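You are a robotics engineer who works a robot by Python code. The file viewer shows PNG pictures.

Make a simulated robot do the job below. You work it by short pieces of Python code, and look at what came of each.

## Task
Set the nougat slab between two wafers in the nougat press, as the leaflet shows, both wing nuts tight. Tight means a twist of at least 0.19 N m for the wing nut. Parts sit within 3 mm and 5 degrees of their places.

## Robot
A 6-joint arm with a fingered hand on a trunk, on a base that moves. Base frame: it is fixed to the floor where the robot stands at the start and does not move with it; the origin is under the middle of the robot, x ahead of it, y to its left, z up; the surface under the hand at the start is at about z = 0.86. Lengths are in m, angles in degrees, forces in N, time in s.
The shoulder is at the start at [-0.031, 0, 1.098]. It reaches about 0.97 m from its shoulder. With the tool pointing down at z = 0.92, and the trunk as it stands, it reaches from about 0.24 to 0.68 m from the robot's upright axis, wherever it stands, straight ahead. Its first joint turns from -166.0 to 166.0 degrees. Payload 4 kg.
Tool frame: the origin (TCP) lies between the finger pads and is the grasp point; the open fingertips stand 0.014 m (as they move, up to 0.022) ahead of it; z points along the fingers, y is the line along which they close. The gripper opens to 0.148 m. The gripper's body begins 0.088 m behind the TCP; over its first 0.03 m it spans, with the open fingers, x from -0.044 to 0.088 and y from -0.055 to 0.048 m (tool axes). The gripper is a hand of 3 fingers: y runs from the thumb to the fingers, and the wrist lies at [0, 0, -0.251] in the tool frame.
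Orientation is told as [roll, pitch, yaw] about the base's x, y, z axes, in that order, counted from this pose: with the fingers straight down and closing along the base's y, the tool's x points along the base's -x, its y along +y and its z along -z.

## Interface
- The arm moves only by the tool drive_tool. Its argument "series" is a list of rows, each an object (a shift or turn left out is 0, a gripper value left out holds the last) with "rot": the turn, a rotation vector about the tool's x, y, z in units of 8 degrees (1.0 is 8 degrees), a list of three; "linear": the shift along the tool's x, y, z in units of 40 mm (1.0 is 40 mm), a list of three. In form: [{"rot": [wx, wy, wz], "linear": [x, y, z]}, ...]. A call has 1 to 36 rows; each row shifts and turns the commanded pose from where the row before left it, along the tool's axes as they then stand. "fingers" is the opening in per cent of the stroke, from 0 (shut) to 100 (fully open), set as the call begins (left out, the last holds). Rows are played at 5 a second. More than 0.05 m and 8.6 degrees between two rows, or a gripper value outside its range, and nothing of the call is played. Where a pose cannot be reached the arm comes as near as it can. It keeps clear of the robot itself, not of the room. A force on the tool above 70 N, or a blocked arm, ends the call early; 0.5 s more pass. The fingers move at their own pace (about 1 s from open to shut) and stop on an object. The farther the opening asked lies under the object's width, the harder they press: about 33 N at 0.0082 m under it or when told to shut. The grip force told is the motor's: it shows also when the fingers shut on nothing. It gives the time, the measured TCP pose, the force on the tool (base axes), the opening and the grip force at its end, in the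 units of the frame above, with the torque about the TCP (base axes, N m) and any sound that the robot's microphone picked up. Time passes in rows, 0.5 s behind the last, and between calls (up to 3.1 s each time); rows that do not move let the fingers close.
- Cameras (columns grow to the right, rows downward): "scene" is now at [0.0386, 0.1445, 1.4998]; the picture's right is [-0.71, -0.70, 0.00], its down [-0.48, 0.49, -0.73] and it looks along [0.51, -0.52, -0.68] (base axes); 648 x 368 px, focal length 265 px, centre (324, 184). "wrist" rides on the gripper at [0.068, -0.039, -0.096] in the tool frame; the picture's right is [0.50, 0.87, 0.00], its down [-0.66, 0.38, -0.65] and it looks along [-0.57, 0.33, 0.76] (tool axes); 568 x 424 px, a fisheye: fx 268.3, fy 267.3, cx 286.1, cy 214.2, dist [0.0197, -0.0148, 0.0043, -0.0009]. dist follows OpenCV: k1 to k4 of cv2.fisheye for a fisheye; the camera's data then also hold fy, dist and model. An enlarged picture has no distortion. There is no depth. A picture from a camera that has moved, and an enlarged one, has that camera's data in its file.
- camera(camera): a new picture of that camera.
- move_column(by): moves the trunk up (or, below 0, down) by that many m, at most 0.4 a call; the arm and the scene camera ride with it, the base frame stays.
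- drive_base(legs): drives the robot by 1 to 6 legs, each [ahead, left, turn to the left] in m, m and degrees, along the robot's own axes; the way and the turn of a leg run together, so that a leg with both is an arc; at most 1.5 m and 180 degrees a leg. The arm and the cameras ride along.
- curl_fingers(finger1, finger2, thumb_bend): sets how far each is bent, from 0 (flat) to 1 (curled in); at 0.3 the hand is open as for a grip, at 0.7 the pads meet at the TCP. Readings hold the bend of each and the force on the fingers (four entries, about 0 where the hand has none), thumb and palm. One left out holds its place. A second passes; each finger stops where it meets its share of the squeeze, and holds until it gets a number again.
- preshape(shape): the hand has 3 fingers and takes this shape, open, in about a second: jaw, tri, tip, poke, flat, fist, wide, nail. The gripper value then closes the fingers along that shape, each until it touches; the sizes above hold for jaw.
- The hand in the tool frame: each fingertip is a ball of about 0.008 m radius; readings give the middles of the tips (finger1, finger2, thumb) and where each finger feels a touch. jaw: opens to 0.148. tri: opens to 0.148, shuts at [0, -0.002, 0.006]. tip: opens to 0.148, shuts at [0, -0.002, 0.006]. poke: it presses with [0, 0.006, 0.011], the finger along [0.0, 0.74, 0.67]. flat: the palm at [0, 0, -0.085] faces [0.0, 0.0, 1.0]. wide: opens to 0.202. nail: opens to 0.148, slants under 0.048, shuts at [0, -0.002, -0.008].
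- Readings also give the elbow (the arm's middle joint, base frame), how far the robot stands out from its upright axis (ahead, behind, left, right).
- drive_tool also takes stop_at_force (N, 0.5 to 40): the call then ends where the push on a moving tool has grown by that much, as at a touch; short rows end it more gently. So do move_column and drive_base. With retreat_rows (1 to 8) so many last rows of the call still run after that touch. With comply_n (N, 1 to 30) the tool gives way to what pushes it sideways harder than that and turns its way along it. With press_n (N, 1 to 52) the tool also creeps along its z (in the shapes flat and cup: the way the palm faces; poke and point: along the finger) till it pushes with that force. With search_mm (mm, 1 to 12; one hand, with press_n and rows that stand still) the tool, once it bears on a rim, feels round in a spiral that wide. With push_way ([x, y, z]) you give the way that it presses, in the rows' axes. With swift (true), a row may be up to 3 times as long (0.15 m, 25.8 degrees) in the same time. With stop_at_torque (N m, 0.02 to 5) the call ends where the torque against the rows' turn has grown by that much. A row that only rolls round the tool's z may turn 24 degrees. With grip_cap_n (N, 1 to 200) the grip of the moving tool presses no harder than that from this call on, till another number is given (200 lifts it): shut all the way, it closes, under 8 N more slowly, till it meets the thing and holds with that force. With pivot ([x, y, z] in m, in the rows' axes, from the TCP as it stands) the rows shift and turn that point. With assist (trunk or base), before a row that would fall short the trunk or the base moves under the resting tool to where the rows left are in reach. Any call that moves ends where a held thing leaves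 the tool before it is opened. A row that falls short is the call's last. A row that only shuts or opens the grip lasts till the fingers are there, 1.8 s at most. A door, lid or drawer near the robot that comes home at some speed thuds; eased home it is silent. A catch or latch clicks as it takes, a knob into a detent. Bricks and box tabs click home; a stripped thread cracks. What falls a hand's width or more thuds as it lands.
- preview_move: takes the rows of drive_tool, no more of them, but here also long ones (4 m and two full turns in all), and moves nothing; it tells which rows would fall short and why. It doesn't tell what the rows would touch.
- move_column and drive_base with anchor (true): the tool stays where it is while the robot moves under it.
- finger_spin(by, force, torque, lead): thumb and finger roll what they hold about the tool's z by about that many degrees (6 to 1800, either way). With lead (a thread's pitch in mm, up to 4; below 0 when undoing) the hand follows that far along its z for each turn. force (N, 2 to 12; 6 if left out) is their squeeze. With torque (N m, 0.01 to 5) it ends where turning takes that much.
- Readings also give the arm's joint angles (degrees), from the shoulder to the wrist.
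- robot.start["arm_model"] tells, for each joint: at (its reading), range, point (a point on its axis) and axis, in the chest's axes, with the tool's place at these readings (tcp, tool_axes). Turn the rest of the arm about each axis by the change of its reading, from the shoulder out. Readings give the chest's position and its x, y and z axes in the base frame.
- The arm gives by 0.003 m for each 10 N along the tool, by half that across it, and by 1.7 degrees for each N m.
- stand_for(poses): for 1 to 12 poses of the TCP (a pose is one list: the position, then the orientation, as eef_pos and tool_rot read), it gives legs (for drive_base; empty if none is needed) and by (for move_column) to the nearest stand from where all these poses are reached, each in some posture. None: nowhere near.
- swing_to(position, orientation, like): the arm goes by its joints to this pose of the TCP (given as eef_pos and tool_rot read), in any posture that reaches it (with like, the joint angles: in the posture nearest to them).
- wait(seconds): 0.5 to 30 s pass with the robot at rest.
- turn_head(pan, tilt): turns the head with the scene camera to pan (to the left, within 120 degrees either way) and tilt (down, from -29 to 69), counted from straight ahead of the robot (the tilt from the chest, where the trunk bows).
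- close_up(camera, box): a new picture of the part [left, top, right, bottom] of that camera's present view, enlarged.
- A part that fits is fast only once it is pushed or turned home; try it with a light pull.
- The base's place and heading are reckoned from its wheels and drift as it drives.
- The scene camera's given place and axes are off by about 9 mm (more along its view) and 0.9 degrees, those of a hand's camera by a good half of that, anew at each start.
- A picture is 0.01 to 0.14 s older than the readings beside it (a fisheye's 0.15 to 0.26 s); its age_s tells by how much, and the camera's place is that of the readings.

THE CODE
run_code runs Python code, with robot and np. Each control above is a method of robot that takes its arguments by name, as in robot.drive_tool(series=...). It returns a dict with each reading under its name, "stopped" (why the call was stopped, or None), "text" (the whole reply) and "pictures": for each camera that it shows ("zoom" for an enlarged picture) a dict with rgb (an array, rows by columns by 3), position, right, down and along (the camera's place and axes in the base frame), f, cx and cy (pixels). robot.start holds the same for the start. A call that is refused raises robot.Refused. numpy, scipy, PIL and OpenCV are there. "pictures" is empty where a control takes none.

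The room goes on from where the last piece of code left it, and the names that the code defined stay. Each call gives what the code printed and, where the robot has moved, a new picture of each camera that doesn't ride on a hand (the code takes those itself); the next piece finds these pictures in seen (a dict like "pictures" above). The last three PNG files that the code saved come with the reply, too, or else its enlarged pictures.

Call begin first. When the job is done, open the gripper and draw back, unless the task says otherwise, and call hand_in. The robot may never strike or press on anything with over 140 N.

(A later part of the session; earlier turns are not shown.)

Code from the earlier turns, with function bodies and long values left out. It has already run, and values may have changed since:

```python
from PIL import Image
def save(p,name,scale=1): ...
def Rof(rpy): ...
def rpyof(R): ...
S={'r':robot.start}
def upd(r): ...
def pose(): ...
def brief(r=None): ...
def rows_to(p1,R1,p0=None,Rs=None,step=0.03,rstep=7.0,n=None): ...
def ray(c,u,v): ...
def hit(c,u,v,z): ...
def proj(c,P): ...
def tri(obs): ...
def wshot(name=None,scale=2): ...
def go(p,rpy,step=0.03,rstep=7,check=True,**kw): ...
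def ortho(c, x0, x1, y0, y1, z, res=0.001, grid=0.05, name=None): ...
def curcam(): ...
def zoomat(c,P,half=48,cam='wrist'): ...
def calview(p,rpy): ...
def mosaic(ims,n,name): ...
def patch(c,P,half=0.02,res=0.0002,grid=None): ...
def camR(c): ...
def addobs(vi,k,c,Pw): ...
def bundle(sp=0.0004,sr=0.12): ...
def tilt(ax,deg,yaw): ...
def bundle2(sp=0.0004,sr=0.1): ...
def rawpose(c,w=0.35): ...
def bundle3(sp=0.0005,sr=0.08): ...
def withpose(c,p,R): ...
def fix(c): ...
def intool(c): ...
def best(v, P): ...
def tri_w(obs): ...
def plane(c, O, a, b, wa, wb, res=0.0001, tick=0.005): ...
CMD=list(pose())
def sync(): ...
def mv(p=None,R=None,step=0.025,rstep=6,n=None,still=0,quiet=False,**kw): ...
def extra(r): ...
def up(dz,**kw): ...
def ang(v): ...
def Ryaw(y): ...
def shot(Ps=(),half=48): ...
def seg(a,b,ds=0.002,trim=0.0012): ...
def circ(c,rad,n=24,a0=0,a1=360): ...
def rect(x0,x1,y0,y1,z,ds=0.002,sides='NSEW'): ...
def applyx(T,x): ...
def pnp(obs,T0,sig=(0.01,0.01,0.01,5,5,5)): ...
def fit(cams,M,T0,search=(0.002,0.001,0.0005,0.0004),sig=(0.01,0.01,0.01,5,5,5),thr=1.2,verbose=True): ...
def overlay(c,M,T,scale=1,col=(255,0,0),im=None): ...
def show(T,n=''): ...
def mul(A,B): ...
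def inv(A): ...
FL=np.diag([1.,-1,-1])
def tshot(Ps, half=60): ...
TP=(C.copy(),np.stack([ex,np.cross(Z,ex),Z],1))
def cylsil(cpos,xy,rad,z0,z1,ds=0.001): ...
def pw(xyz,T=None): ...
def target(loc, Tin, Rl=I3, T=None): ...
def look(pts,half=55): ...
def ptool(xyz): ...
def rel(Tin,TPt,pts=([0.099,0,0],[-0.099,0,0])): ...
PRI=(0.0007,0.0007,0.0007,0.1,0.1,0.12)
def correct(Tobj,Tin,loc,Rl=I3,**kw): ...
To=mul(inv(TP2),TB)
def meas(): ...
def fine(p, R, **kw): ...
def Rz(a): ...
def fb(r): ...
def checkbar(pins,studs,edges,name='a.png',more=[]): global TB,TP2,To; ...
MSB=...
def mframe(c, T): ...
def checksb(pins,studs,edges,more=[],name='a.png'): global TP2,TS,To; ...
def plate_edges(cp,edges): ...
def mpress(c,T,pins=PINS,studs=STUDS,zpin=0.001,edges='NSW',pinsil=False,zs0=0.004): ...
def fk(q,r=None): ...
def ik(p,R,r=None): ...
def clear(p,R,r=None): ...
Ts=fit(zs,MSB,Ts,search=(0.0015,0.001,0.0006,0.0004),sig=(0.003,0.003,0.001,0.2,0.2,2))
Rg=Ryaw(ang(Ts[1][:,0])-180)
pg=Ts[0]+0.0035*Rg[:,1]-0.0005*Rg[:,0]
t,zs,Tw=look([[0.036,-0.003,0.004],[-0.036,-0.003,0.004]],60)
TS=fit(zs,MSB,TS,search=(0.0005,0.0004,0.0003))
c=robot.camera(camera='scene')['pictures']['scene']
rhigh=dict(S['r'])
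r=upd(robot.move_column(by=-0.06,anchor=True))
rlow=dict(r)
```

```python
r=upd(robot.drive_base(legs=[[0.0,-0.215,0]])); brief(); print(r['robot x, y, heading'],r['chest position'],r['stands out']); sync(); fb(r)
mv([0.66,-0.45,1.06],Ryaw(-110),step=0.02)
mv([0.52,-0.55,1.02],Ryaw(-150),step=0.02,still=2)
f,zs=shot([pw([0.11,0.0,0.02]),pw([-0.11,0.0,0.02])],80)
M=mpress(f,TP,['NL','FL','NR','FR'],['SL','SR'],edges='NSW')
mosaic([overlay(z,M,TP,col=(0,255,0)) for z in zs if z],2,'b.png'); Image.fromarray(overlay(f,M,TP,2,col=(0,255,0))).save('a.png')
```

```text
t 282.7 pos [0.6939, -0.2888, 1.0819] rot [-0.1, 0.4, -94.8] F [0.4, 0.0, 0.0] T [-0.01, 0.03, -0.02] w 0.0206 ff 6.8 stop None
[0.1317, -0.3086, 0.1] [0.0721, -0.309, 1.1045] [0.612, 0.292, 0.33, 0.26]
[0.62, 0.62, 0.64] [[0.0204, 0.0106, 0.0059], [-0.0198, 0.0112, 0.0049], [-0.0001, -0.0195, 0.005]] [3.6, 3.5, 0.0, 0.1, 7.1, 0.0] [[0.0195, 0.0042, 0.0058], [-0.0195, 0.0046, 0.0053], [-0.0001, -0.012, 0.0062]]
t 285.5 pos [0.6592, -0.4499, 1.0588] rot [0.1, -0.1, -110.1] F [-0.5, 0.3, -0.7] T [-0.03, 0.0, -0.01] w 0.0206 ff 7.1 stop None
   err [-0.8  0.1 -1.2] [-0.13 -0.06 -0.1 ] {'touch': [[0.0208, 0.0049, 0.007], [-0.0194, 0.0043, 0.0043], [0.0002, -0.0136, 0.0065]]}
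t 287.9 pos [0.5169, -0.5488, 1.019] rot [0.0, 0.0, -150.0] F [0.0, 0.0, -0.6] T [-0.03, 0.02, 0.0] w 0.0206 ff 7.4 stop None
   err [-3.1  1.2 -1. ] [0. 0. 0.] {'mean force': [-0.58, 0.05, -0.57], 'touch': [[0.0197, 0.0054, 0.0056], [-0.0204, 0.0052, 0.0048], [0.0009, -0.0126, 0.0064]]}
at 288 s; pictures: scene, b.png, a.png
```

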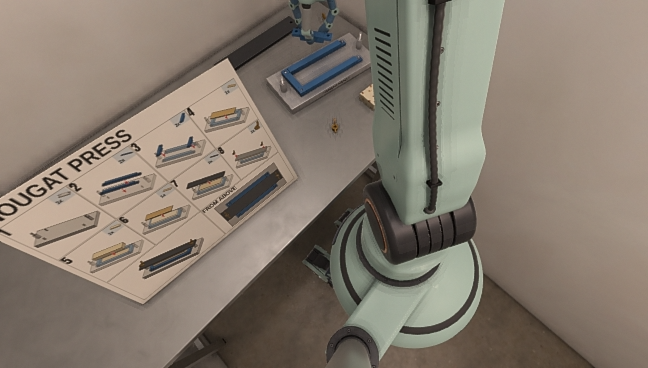

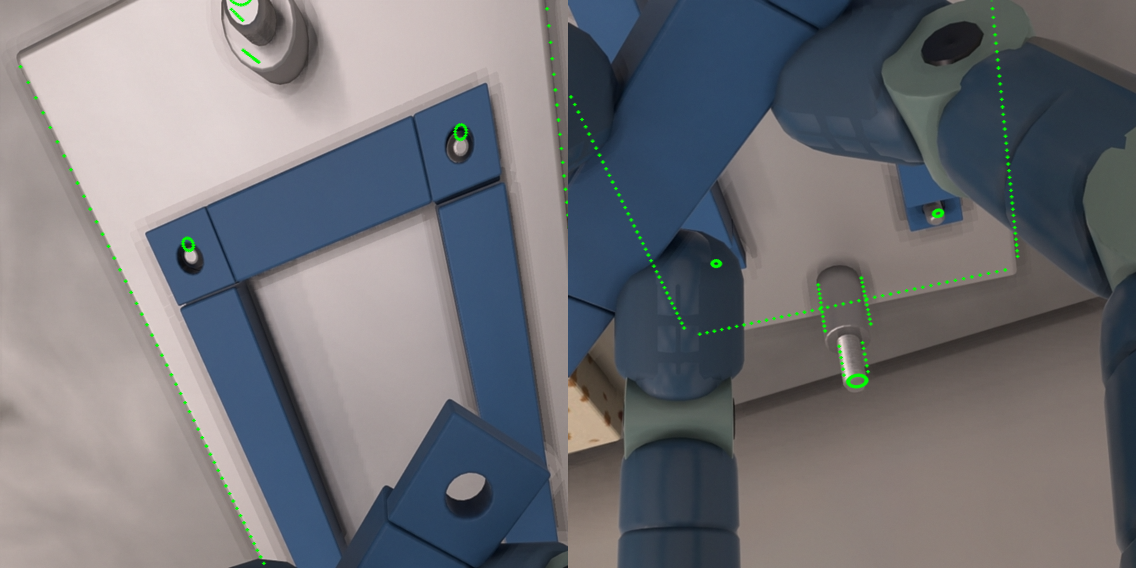

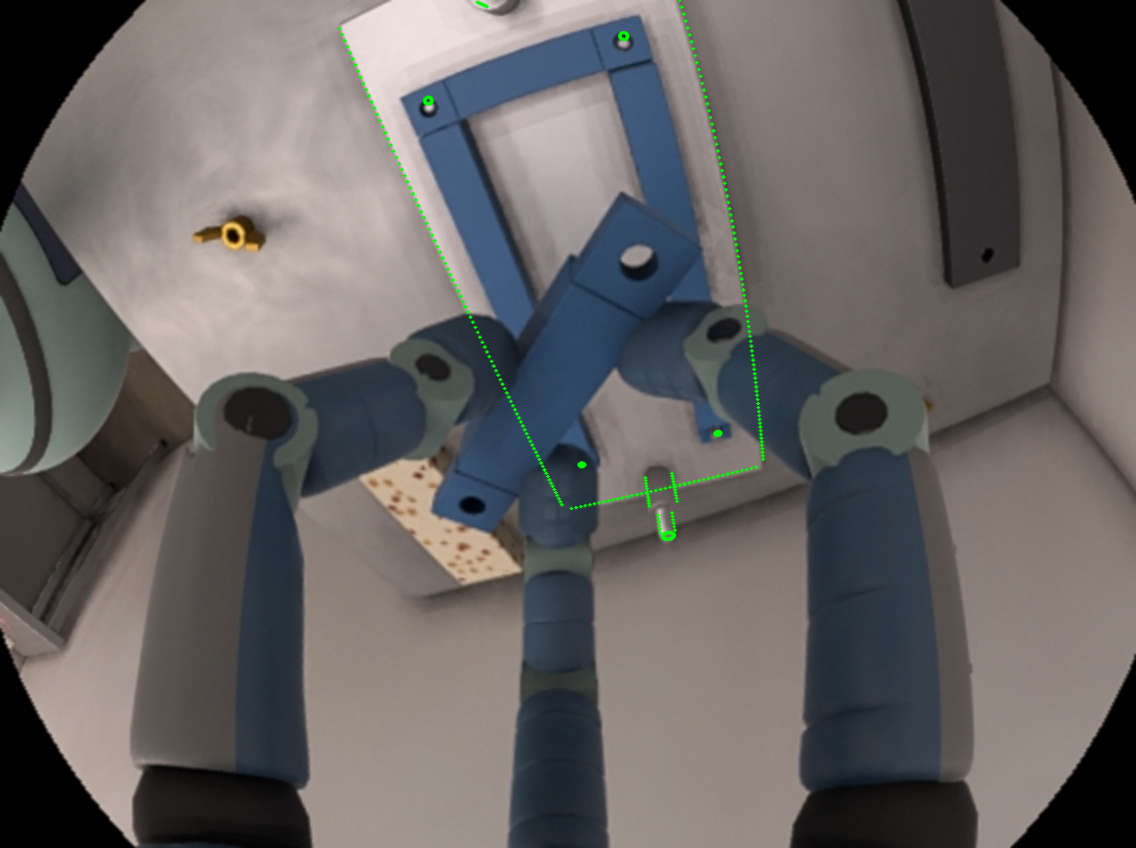

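```python
def flat(T,z=None):
    p=T[0].copy(); 
    if z is not None: p[2]=z
    return (p,Rz(ang(T[1][:,0])))
T2=pnp([(zs[0],[0.099,0.038,0.015],191,257),(zs[0],[0.099,-0.038,0.015],461,147),(zs[1],[-0.099,-0.038,0.015],935-568,217),(zs[1],[-0.132,0,0.0498],854-568,382)],TP,sig=(0.01,0.01,0.0005,0.1,0.1,1))
T2=fit(zs,M,T2,search=(0.0008,0.0005),sig=(0.001,0.001,0.0005,0.1,0.1,0.3)); show(T2); show(TP)
TP=flat(T2,0.8832)
RR=Rz(-90)
p,R=target([-0.099,0,0.08],TS,RR); mv(p,R,step=0.02)
p,R=target([-0.099,0,0.022],TS,RR); fine(p,R,step=0.01,still=3,stop_at_force=4)
ar=([],['SR'],'SW',[[-0.132,0,0.03],[-0.13,-0.05,0],[-0.03,-0.05,0]])
t,zs=checksb(*ar)
```

```text
pnp res [ 0.3 -1.1 -0.8  0.1 -0.   0.6  0.8  1.5]
fit n 177 of 446 median res 0.48 inl 0.85 dx mm [ 0.28  0.09 -0.34] deg [-0.36 -0.24  0.03]
 [ 515.88 -583.02  881.84] [-0.31  0.18 77.51]
 [ 517.04 -580.74  883.2 ] [ 0.   0.  77.6]
t 290.0 pos [0.493, -0.6814, 0.9811] rot [0.9, 1.2, 167.9] F [0.3, 0.1, -0.5] T [0.01, -0.01, 0.01] w 0.0206 ff 7.5 stop None
   err [-1.4  2.1 -0.1] [-0.02 -0.08  0.2 ] {'touch': [[0.0201, 0.0048, 0.0062], [-0.0199, 0.006, 0.0057], [0.0, -0.0133, 0.0059]]}
t 293.1 pos [0.4936, -0.6847, 0.9234] rot [0.8, 1.1, 167.5] F [0.2, 0.7, 0.1] T [-0.01, 0.01, 0.01] w 0.0206 ff 6.9 stop None
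   err [-1.7  0.4  0.5] [ 0.11 -0.08 -0.03] {'mean force': [-0.04, 0.08, -0.19], 'touch': [[0.02, 0.0056, 0.006], [-0.0208, 0.0044, 0.0054], [-0.0007, -0.0127, 0.0054]]}
fit n 229 of 276 median res 0.32 inl 1.0 dx mm [ 0.3  -0.03 -0.58] deg [-0.95  0.44 -0.18]
 [-0.79 -4.02 17.32] [-0.05 -0.68  0.01]
fit n 231 of 211 median res 0.37 inl 0.89 dx mm [-0.06  0.99 -0.29] deg [ 0.2   0.22 -0.2 ]
obj in press [-9.952e+01 -6.000e-02  2.281e+01] [ -1.09  -0.23 -90.25]
    [-99.52 -38.03  31.46]
    [-99.19  37.97  31.15]
at 293 s; pictures: scene, a.png, b.png
```

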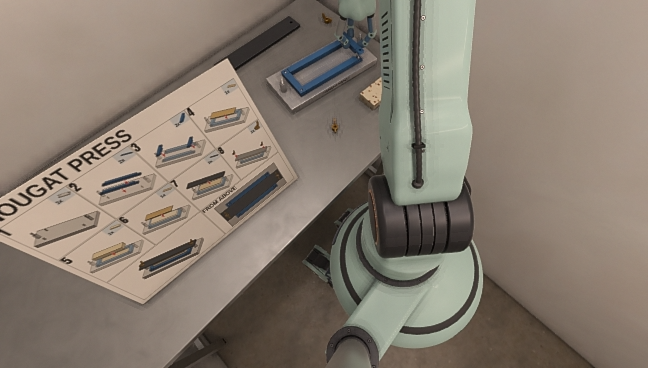

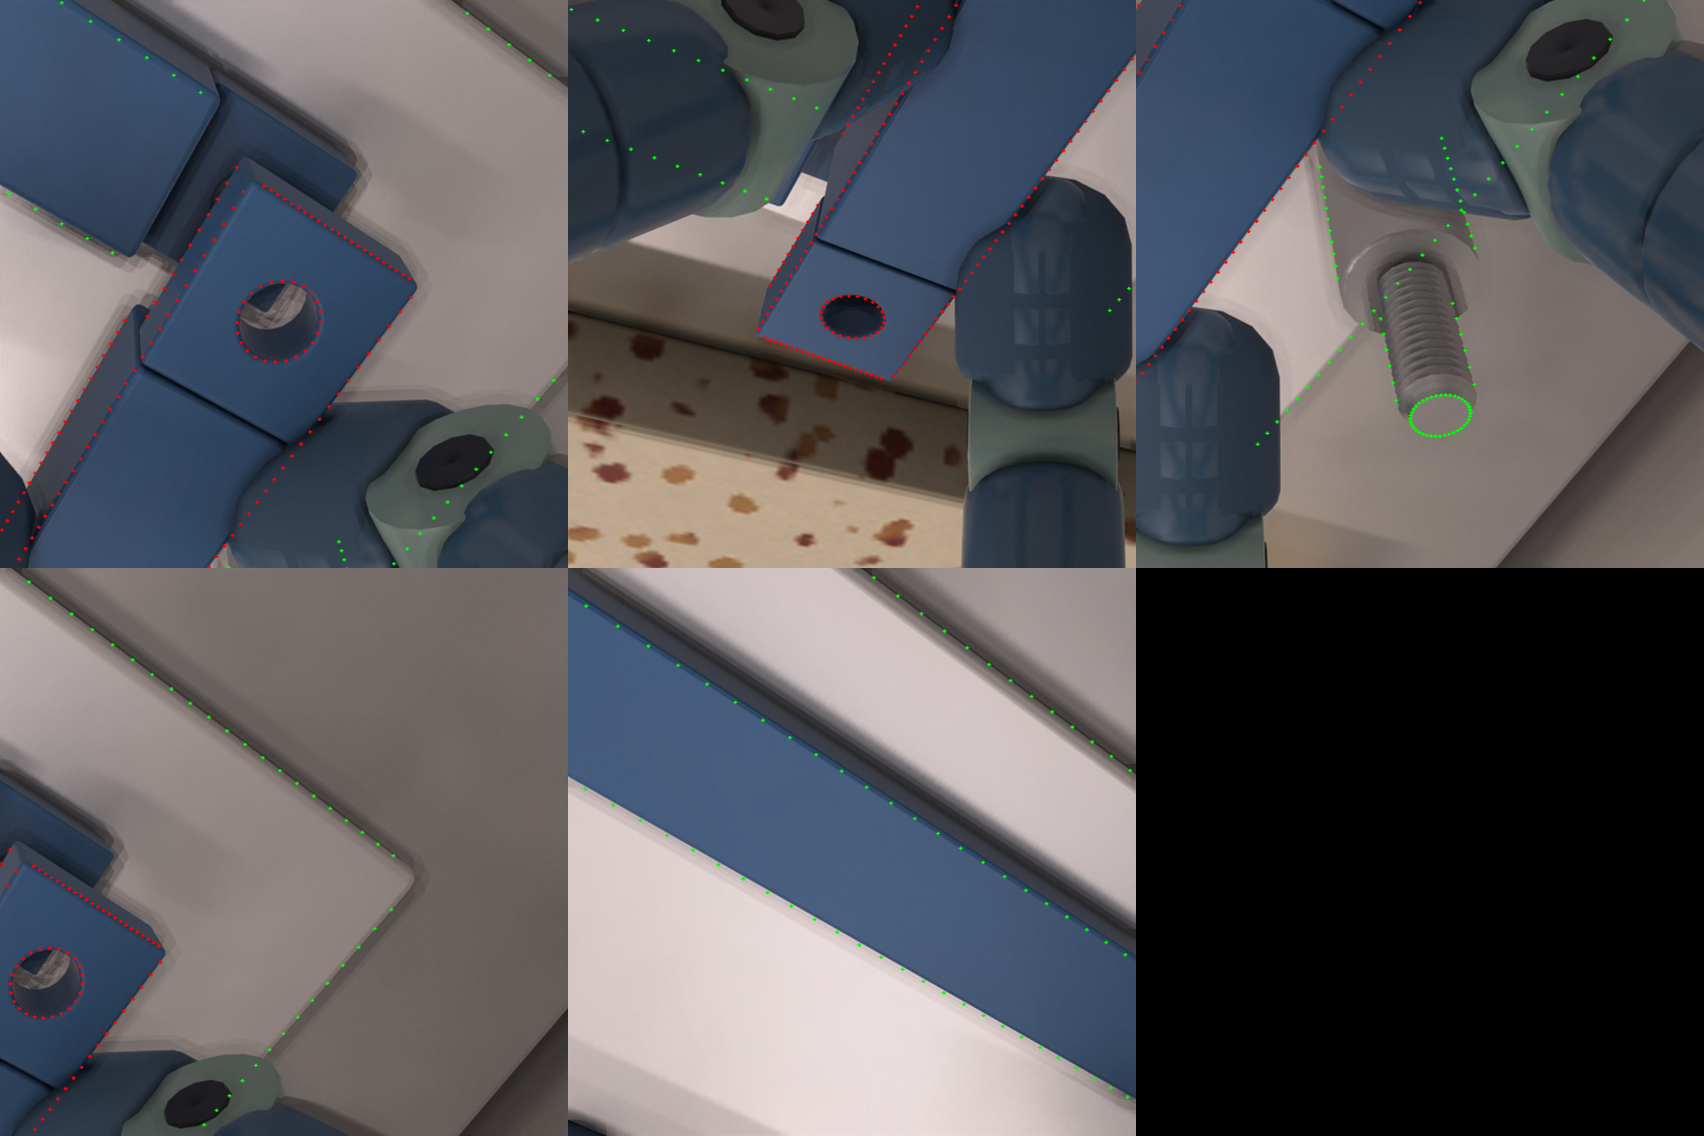

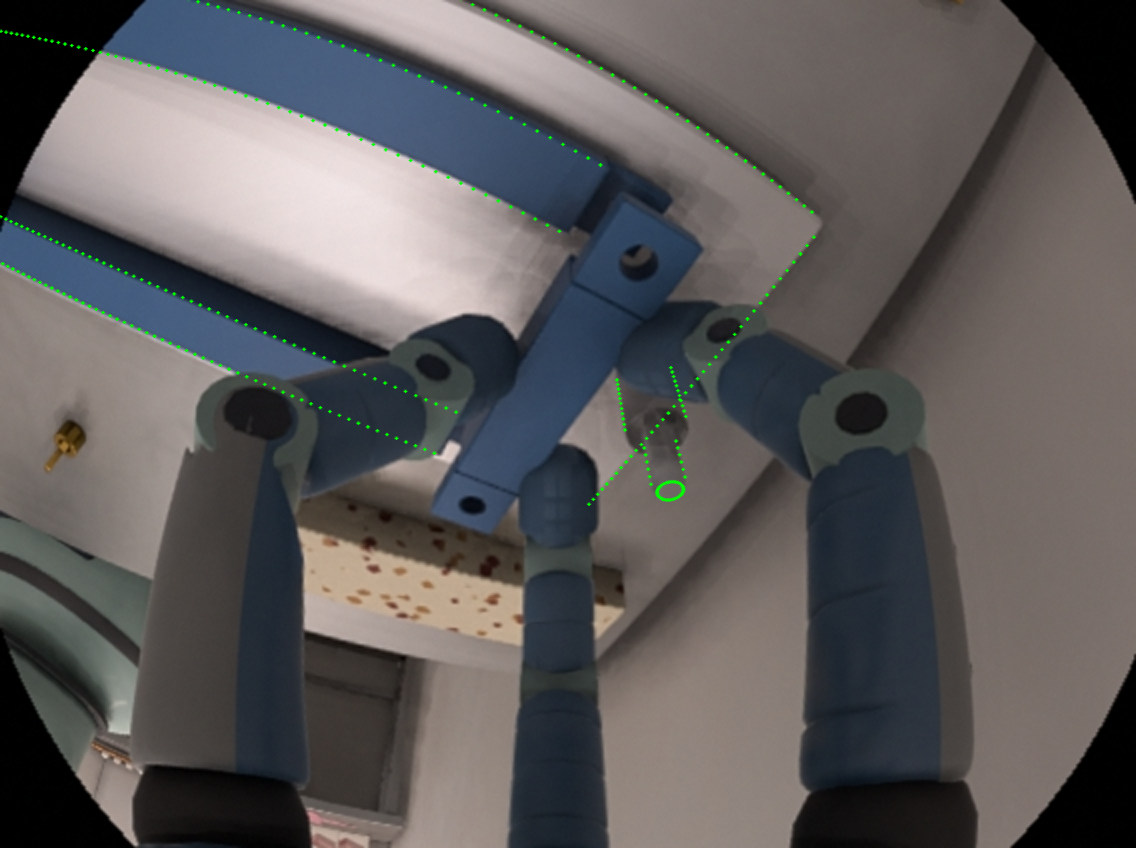

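```python
correct(To,TS,[-0.099,0,0.011],RR,still=3,step=0.003,stop_at_force=3)
t,zs=checksb(*ar)
e=To[0][:2]-[-0.099,0]; print(e)
if np.linalg.norm(e)>0.0006:
    mv(CMD[0]-0.7*TP[1]@[e[0],e[1],0],still=3); t,zs=checksb(*ar); e=To[0][:2]-[-0.099,0]
if np.linalg.norm(e)<0.0009:
    r=mv(CMD[0]+[0,0,-0.0145],step=0.001,stop_at_force=4,still=1)
    t,zs=checksb(*ar)
```

```text
t 294.6 pos [0.4942, -0.6833, 0.9107] rot [0.0, 0.8, 167.8] F [0.3, -0.2, -0.1] T [0.01, 0.0, 0.0] w 0.0206 ff 7.1 stop None
   err [-1.2  1.6 -0.3] [-0.15  0.06  0.03] {'mean force': [-0.17, -0.15, -0.55], 'touch': [[0.0203, 0.0054, 0.0067], [-0.0202, 0.0057, 0.0049], [-0.0007, -0.013, 0.006]]}
fit n 232 of 276 median res 0.49 inl 1.0 dx mm [-0.2  -0.12  0.34] deg [ 1.28 -0.21  0.06]
 [-0.99 -4.14 17.66] [ 1.23 -0.89  0.05]
fit n 241 of 211 median res 0.38 inl 0.9 dx mm [-0.69  0.35 -0.03] deg [ 0.01  0.12 -0.21]
obj in press [-98.63  -0.38   9.96] [  1.16   0.21 -89.93]
    [-98.75 -38.41  18.32]
    [-98.85  37.59  18.6 ]
[ 0.00036933 -0.00037644]
RESYNC
t 297.7 pos [0.4956, -0.6836, 0.9002] rot [0.0, 0.8, 167.8] F [-0.5, -0.6, 1.1] T [0.01, 0.01, 0.03] w 0.0206 ff 8.1 stop stopped in row 13: the force on the tool changed by as much as was asked; the commanded pose now lies on the row's line, as far along as the tool got
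   err [0.2 1.3 3.7] [-0.15  0.06  0.03] {'touch': [[0.02, 0.0044, 0.0066], [-0.0206, 0.0053, 0.0051], [0.0007, -0.0138, 0.0048]], 'stopped in row 13': "the force on the tool changed by as much as was asked; the commanded pose now lies on the row's line, as far along as the tool got"}
fit n 205 of 276 median res 0.28 inl 1.0 dx mm [-0.43  0.21  0.41] deg [-0.73 -0.27  0.25]
 [-1.42 -3.93 18.06] [ 0.51 -1.15  0.32]
fit n 234 of 211 median res 0.34 inl 0.93 dx mm [-0.25  0.03  0.53] deg [ 0.02  0.12 -0.18]
obj in press [-9.896e+01 -5.000e-01  8.000e-02] [  0.42   0.48 -90.2 ]
    [-99.16 -38.57   8.26]
    [-98.89  37.43   8.9 ]
at 298 s; pictures: scene, a.png, b.png
```

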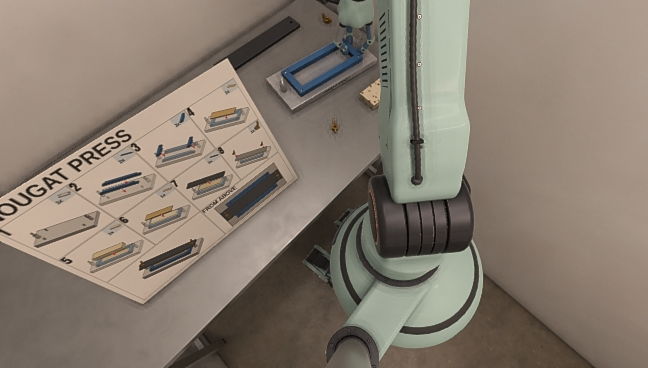

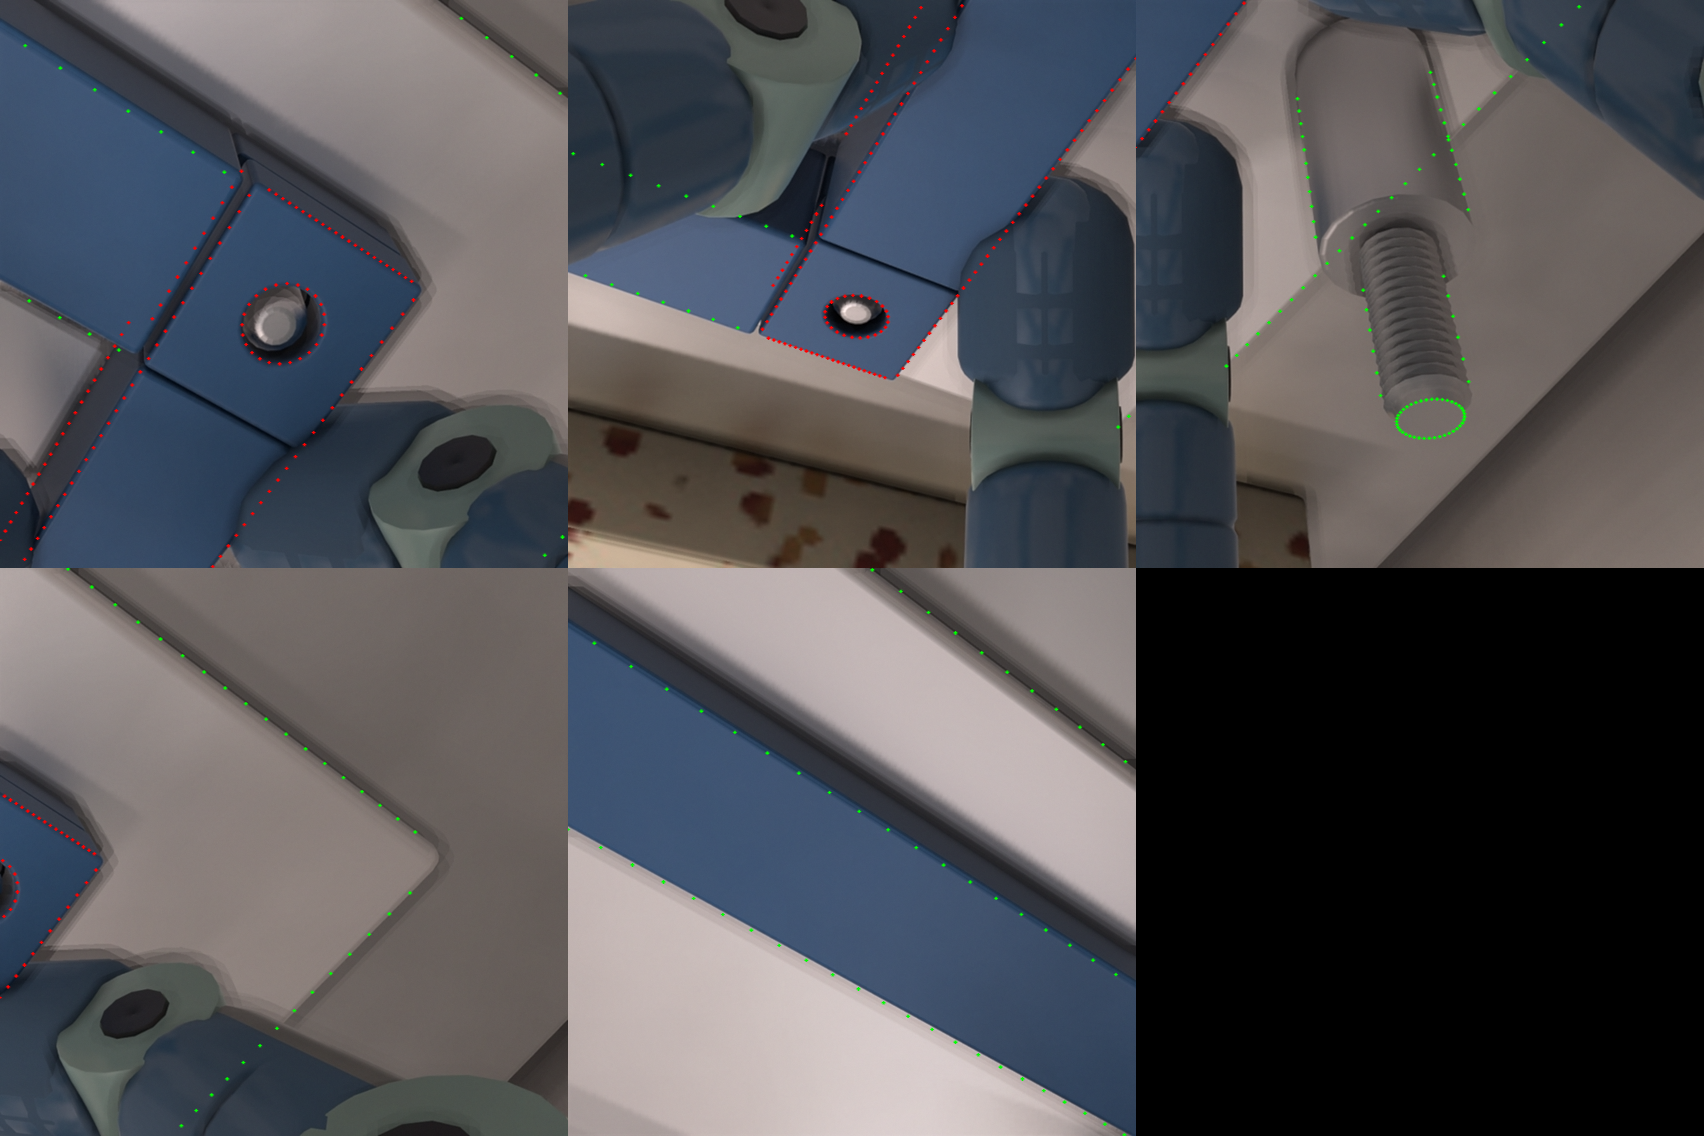

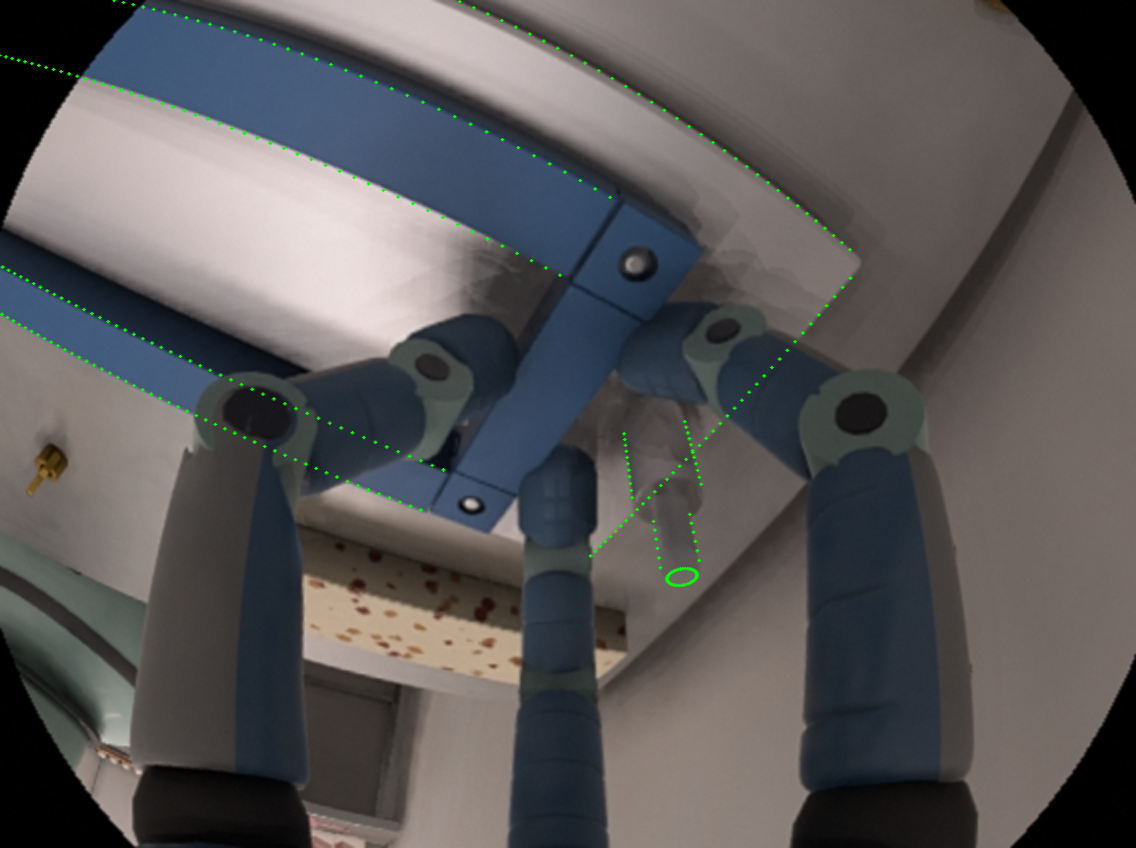

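```python
up(0.001)
r=upd(robot.curl_fingers(thumb_bend=0.58,finger1=0.56,finger2=0.56)); fb(r); brief(r)
up(0.06,step=0.008)
mv([0.52,-0.58,1.0],Ryaw(-150))
mv([0.53,-0.54,1.0],Ryaw(-102),still=2,fingers=80)
f,zs=shot([pw([0.099,0.0,0.01]),pw([-0.099,0.0,0.01])],70)
M=mpress(f,TP,['NL','FL','NR','FR'],['SL','SR'],edges='NSW')
T2=fit(zs+[f],M,TP,search=(0.0015,0.0006,0.0004),sig=PRI); show(T2)
g=withpose(f,*mul(mul(TP,inv(T2)),(f['position'],camR(f))))
Image.fromarray(plane(g,pw([0,0,0.016]),-TP[1][:,0],-TP[1][:,1],0.15,0.07,res=0.00025,tick=0.01)).save('a.png')
upd(robot.turn_head(pan=-20,tilt=50))
mv([0.66,-0.42,1.04],Ryaw(-95))
mv([0.70,-0.25,1.02],Ryaw(-95))
mv([0.70,-0.11,1.0],Ryaw(-95),still=2)
cs_=[[0.63,-0.04,0.88],[0.69,-0.04,0.88],[0.75,-0.04,0.88],[0.65,-0.21,0.88],[0.74,-0.21,0.88]]
fw1,zw1=shot(cs_,60); save(fw1,'b.png',2)
ortho(fw1,0.58,0.85,-0.26,0.02,0.88,res=0.0003,grid=0.02,name='c.png')
```

```text
t 298.6 pos [0.4942, -0.6842, 0.9] rot [0.1, 0.8, 167.8] F [-1.0, -3.0, 0.0] T [-0.02, -0.04, 0.0] w 0.0206 ff 7.9 stop None
   err [-1.4 -0.6 -1.2] [-0.1   0.02 -0.  ] {'touch': [[0.02, 0.005, 0.0059], [-0.0198, 0.0052, 0.0048], [-0.0007, -0.0129, 0.0046]]}
[0.56, 0.56, 0.57] [[0.0291, 0.0165, 0.0049], [-0.0302, 0.0162, 0.0043], [-0.0003, -0.0324, 0.0053]] [0.0, 0.0, 0.0, 0.0, 0.0, 0.0] None
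t 299.7 pos [0.4947, -0.6835, 0.9006] rot [0.0, 0.8, 167.8] F [-0.2, 0.6, -0.2] T [-0.03, 0.02, 0.0] w 0.0409 ff 0.0 stop None
t 301.7 pos [0.4944, -0.6835, 0.9622] rot [0.1, 0.8, 167.8] F [1.7, -0.6, -0.5] T [-0.02, -0.02, -0.02] w 0.0412 ff 0.0 stop None
   err [-1.2  0.1  1. ] [-0.1   0.02 -0.  ] {}
t 303.6 pos [0.5178, -0.5781, 0.9993] rot [0.0, -0.3, -149.8] F [-0.5, -1.1, -0.5] T [0.01, -0.02, -0.01] w 0.0412 ff 0.0 stop None
   err [-2.2  1.9 -0.7] [-0.15  0.26  0.2 ] {}
t 305.9 pos [0.529, -0.5404, 1.0012] rot [0.1, 0.1, -102.0] F [-0.1, 0.7, 0.2] T [-0.01, -0.01, -0.01] w 0.1138 ff 0.0 stop None
   err [-1.  -0.4  1.2] [ 0.08 -0.12 -0.  ] {'mean force': [-0.18, -0.36, -0.28]}
fit n 631 of 446 median res 0.51 inl 0.86 dx mm [ 0.06 -0.54  0.02] deg [-0.13 -0.01  0.57]
 [ 515.95 -583.56  883.22] [-3.000e-02  1.200e-01  7.807e+01]
t 309.3 pos [0.6591, -0.4191, 1.0415] rot [0.0, 0.1, -95.1] F [0.2, -1.0, -0.1] T [-0.03, 0.03, -0.03] w 0.1138 ff 0.0 stop None
   err [-0.9  0.9  1.5] [ 0.1  -0.01 -0.1 ] {}
t 311.3 pos [0.6988, -0.2487, 1.0195] rot [0.1, 0.1, -95.2] F [0.6, 0.2, -0.3] T [0.01, 0.0, -0.02] w 0.1138 ff 0.0 stop None
   err [-1.2  1.3 -0.5] [ 0.09 -0.11 -0.2 ] {}
t 312.9 pos [0.6982, -0.1099, 1.0011] rot [0.1, 0.1, -95.1] F [-0.4, -1.1, 0.2] T [0.01, -0.04, -0.02] w 0.1138 ff 0.1 stop None
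   err [-1.8  0.1  1.1] [ 0.09 -0.11 -0.1 ] {'mean force': [-0.26, -0.03, -0.06]}
at 313 s; pictures: scene, a.png, b.png, c.png
```

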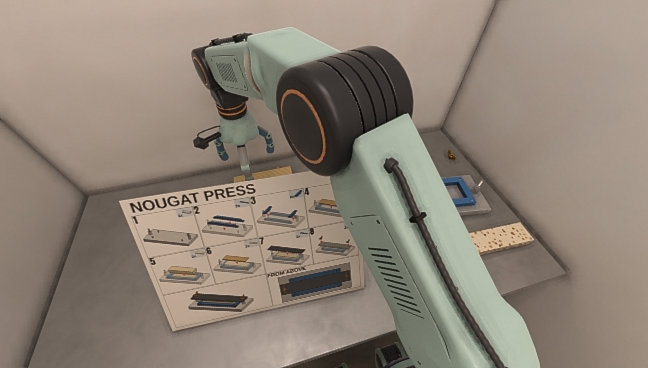

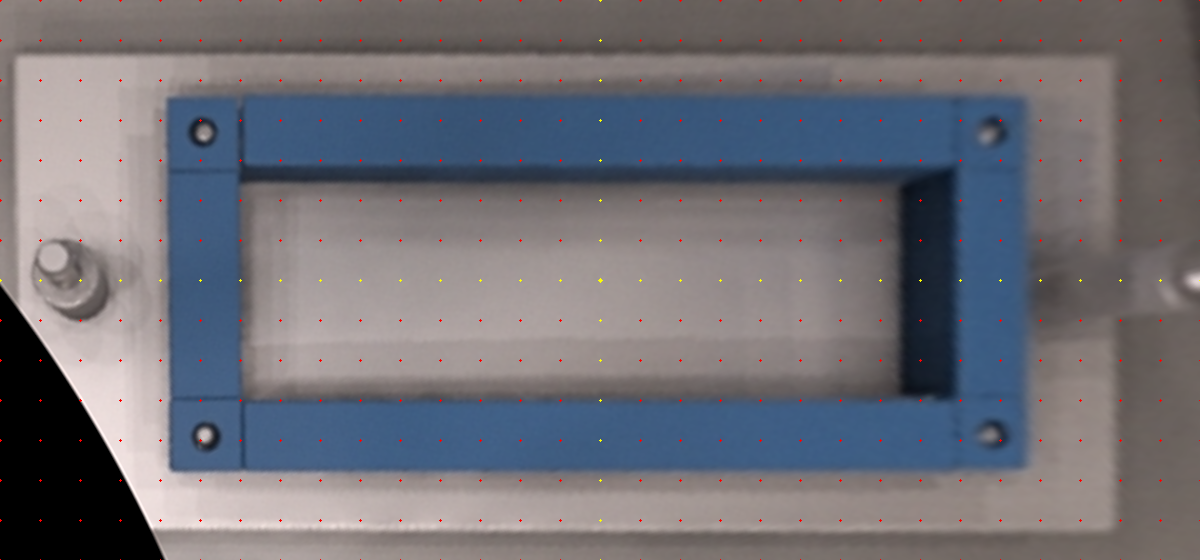

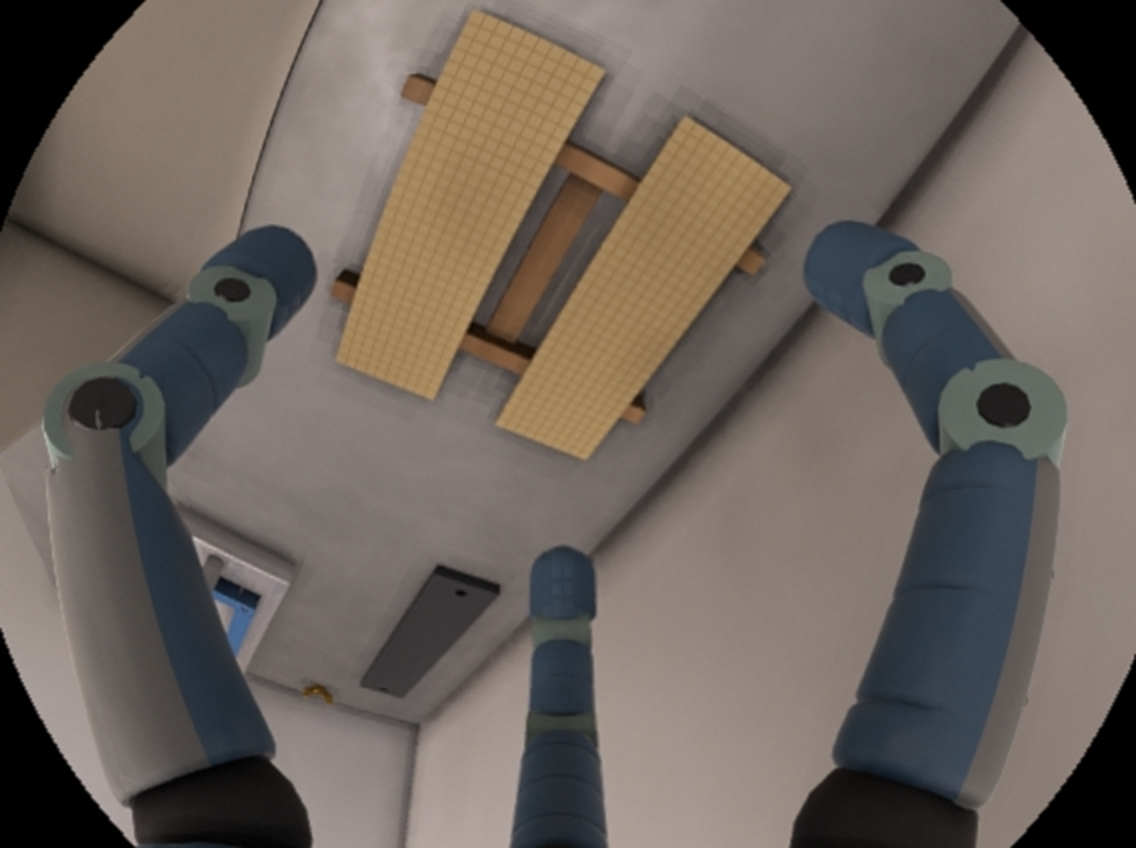

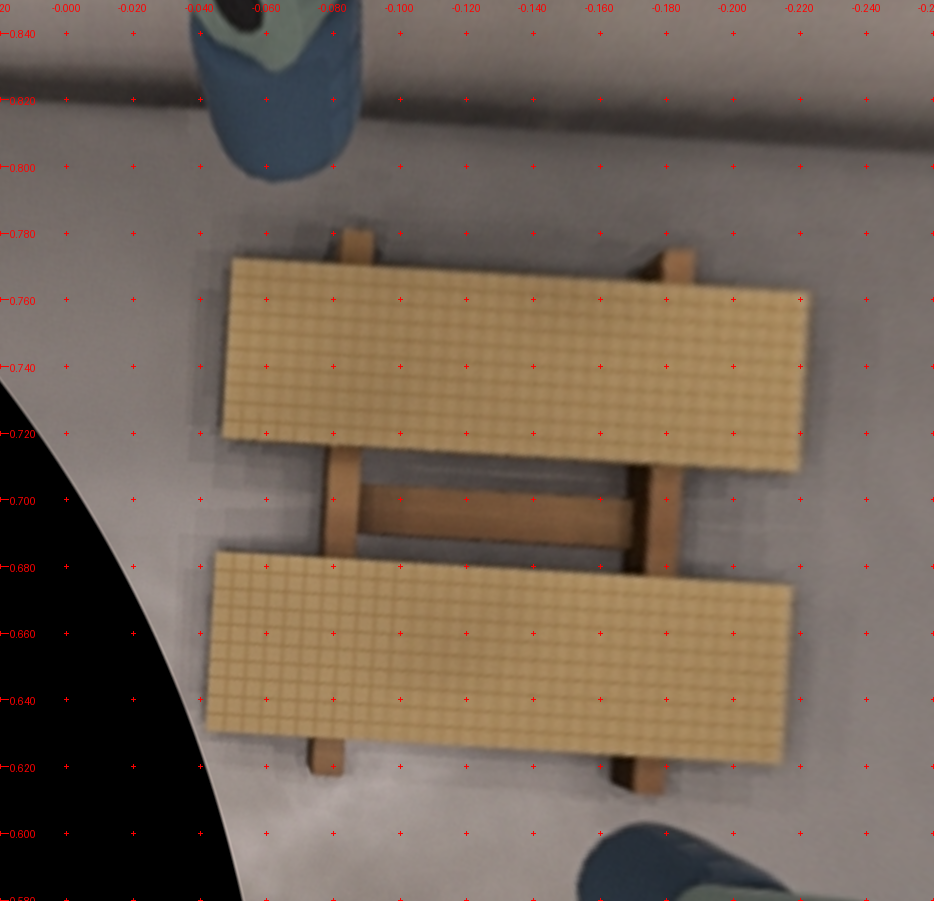

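```python
mv([0.668,-0.07,0.94],Ryaw(-94),still=2,fingers=60)
pts_=[[0.66,-0.05,0.88],[0.745,-0.05,0.88],[0.65,-0.21,0.88],[0.695,-0.10,0.875]]
fw2,zw2=shot(pts_,60); save(fw2,'b.png',2)
ortho(fw2,0.58,0.85,-0.26,0.02,0.88,res=0.0003,grid=0.02,name='c.png')
mosaic([z['rgb'] for z in zw2 if z],2,'a.png')
```

```text
t 314.5 pos [0.6679, -0.0715, 0.9405] rot [0.0, 0.1, -94.1] F [0.4, 0.3, -0.1] T [0.03, 0.02, -0.01] w 0.0884 ff 0.1 stop None
   err [-0.1 -1.5  0.5] [ 0.1  -0.01 -0.1 ] {'mean force': [-0.01, -0.21, -0.21]}
at 314 s; pictures: scene, b.png, c.png, a.png
```

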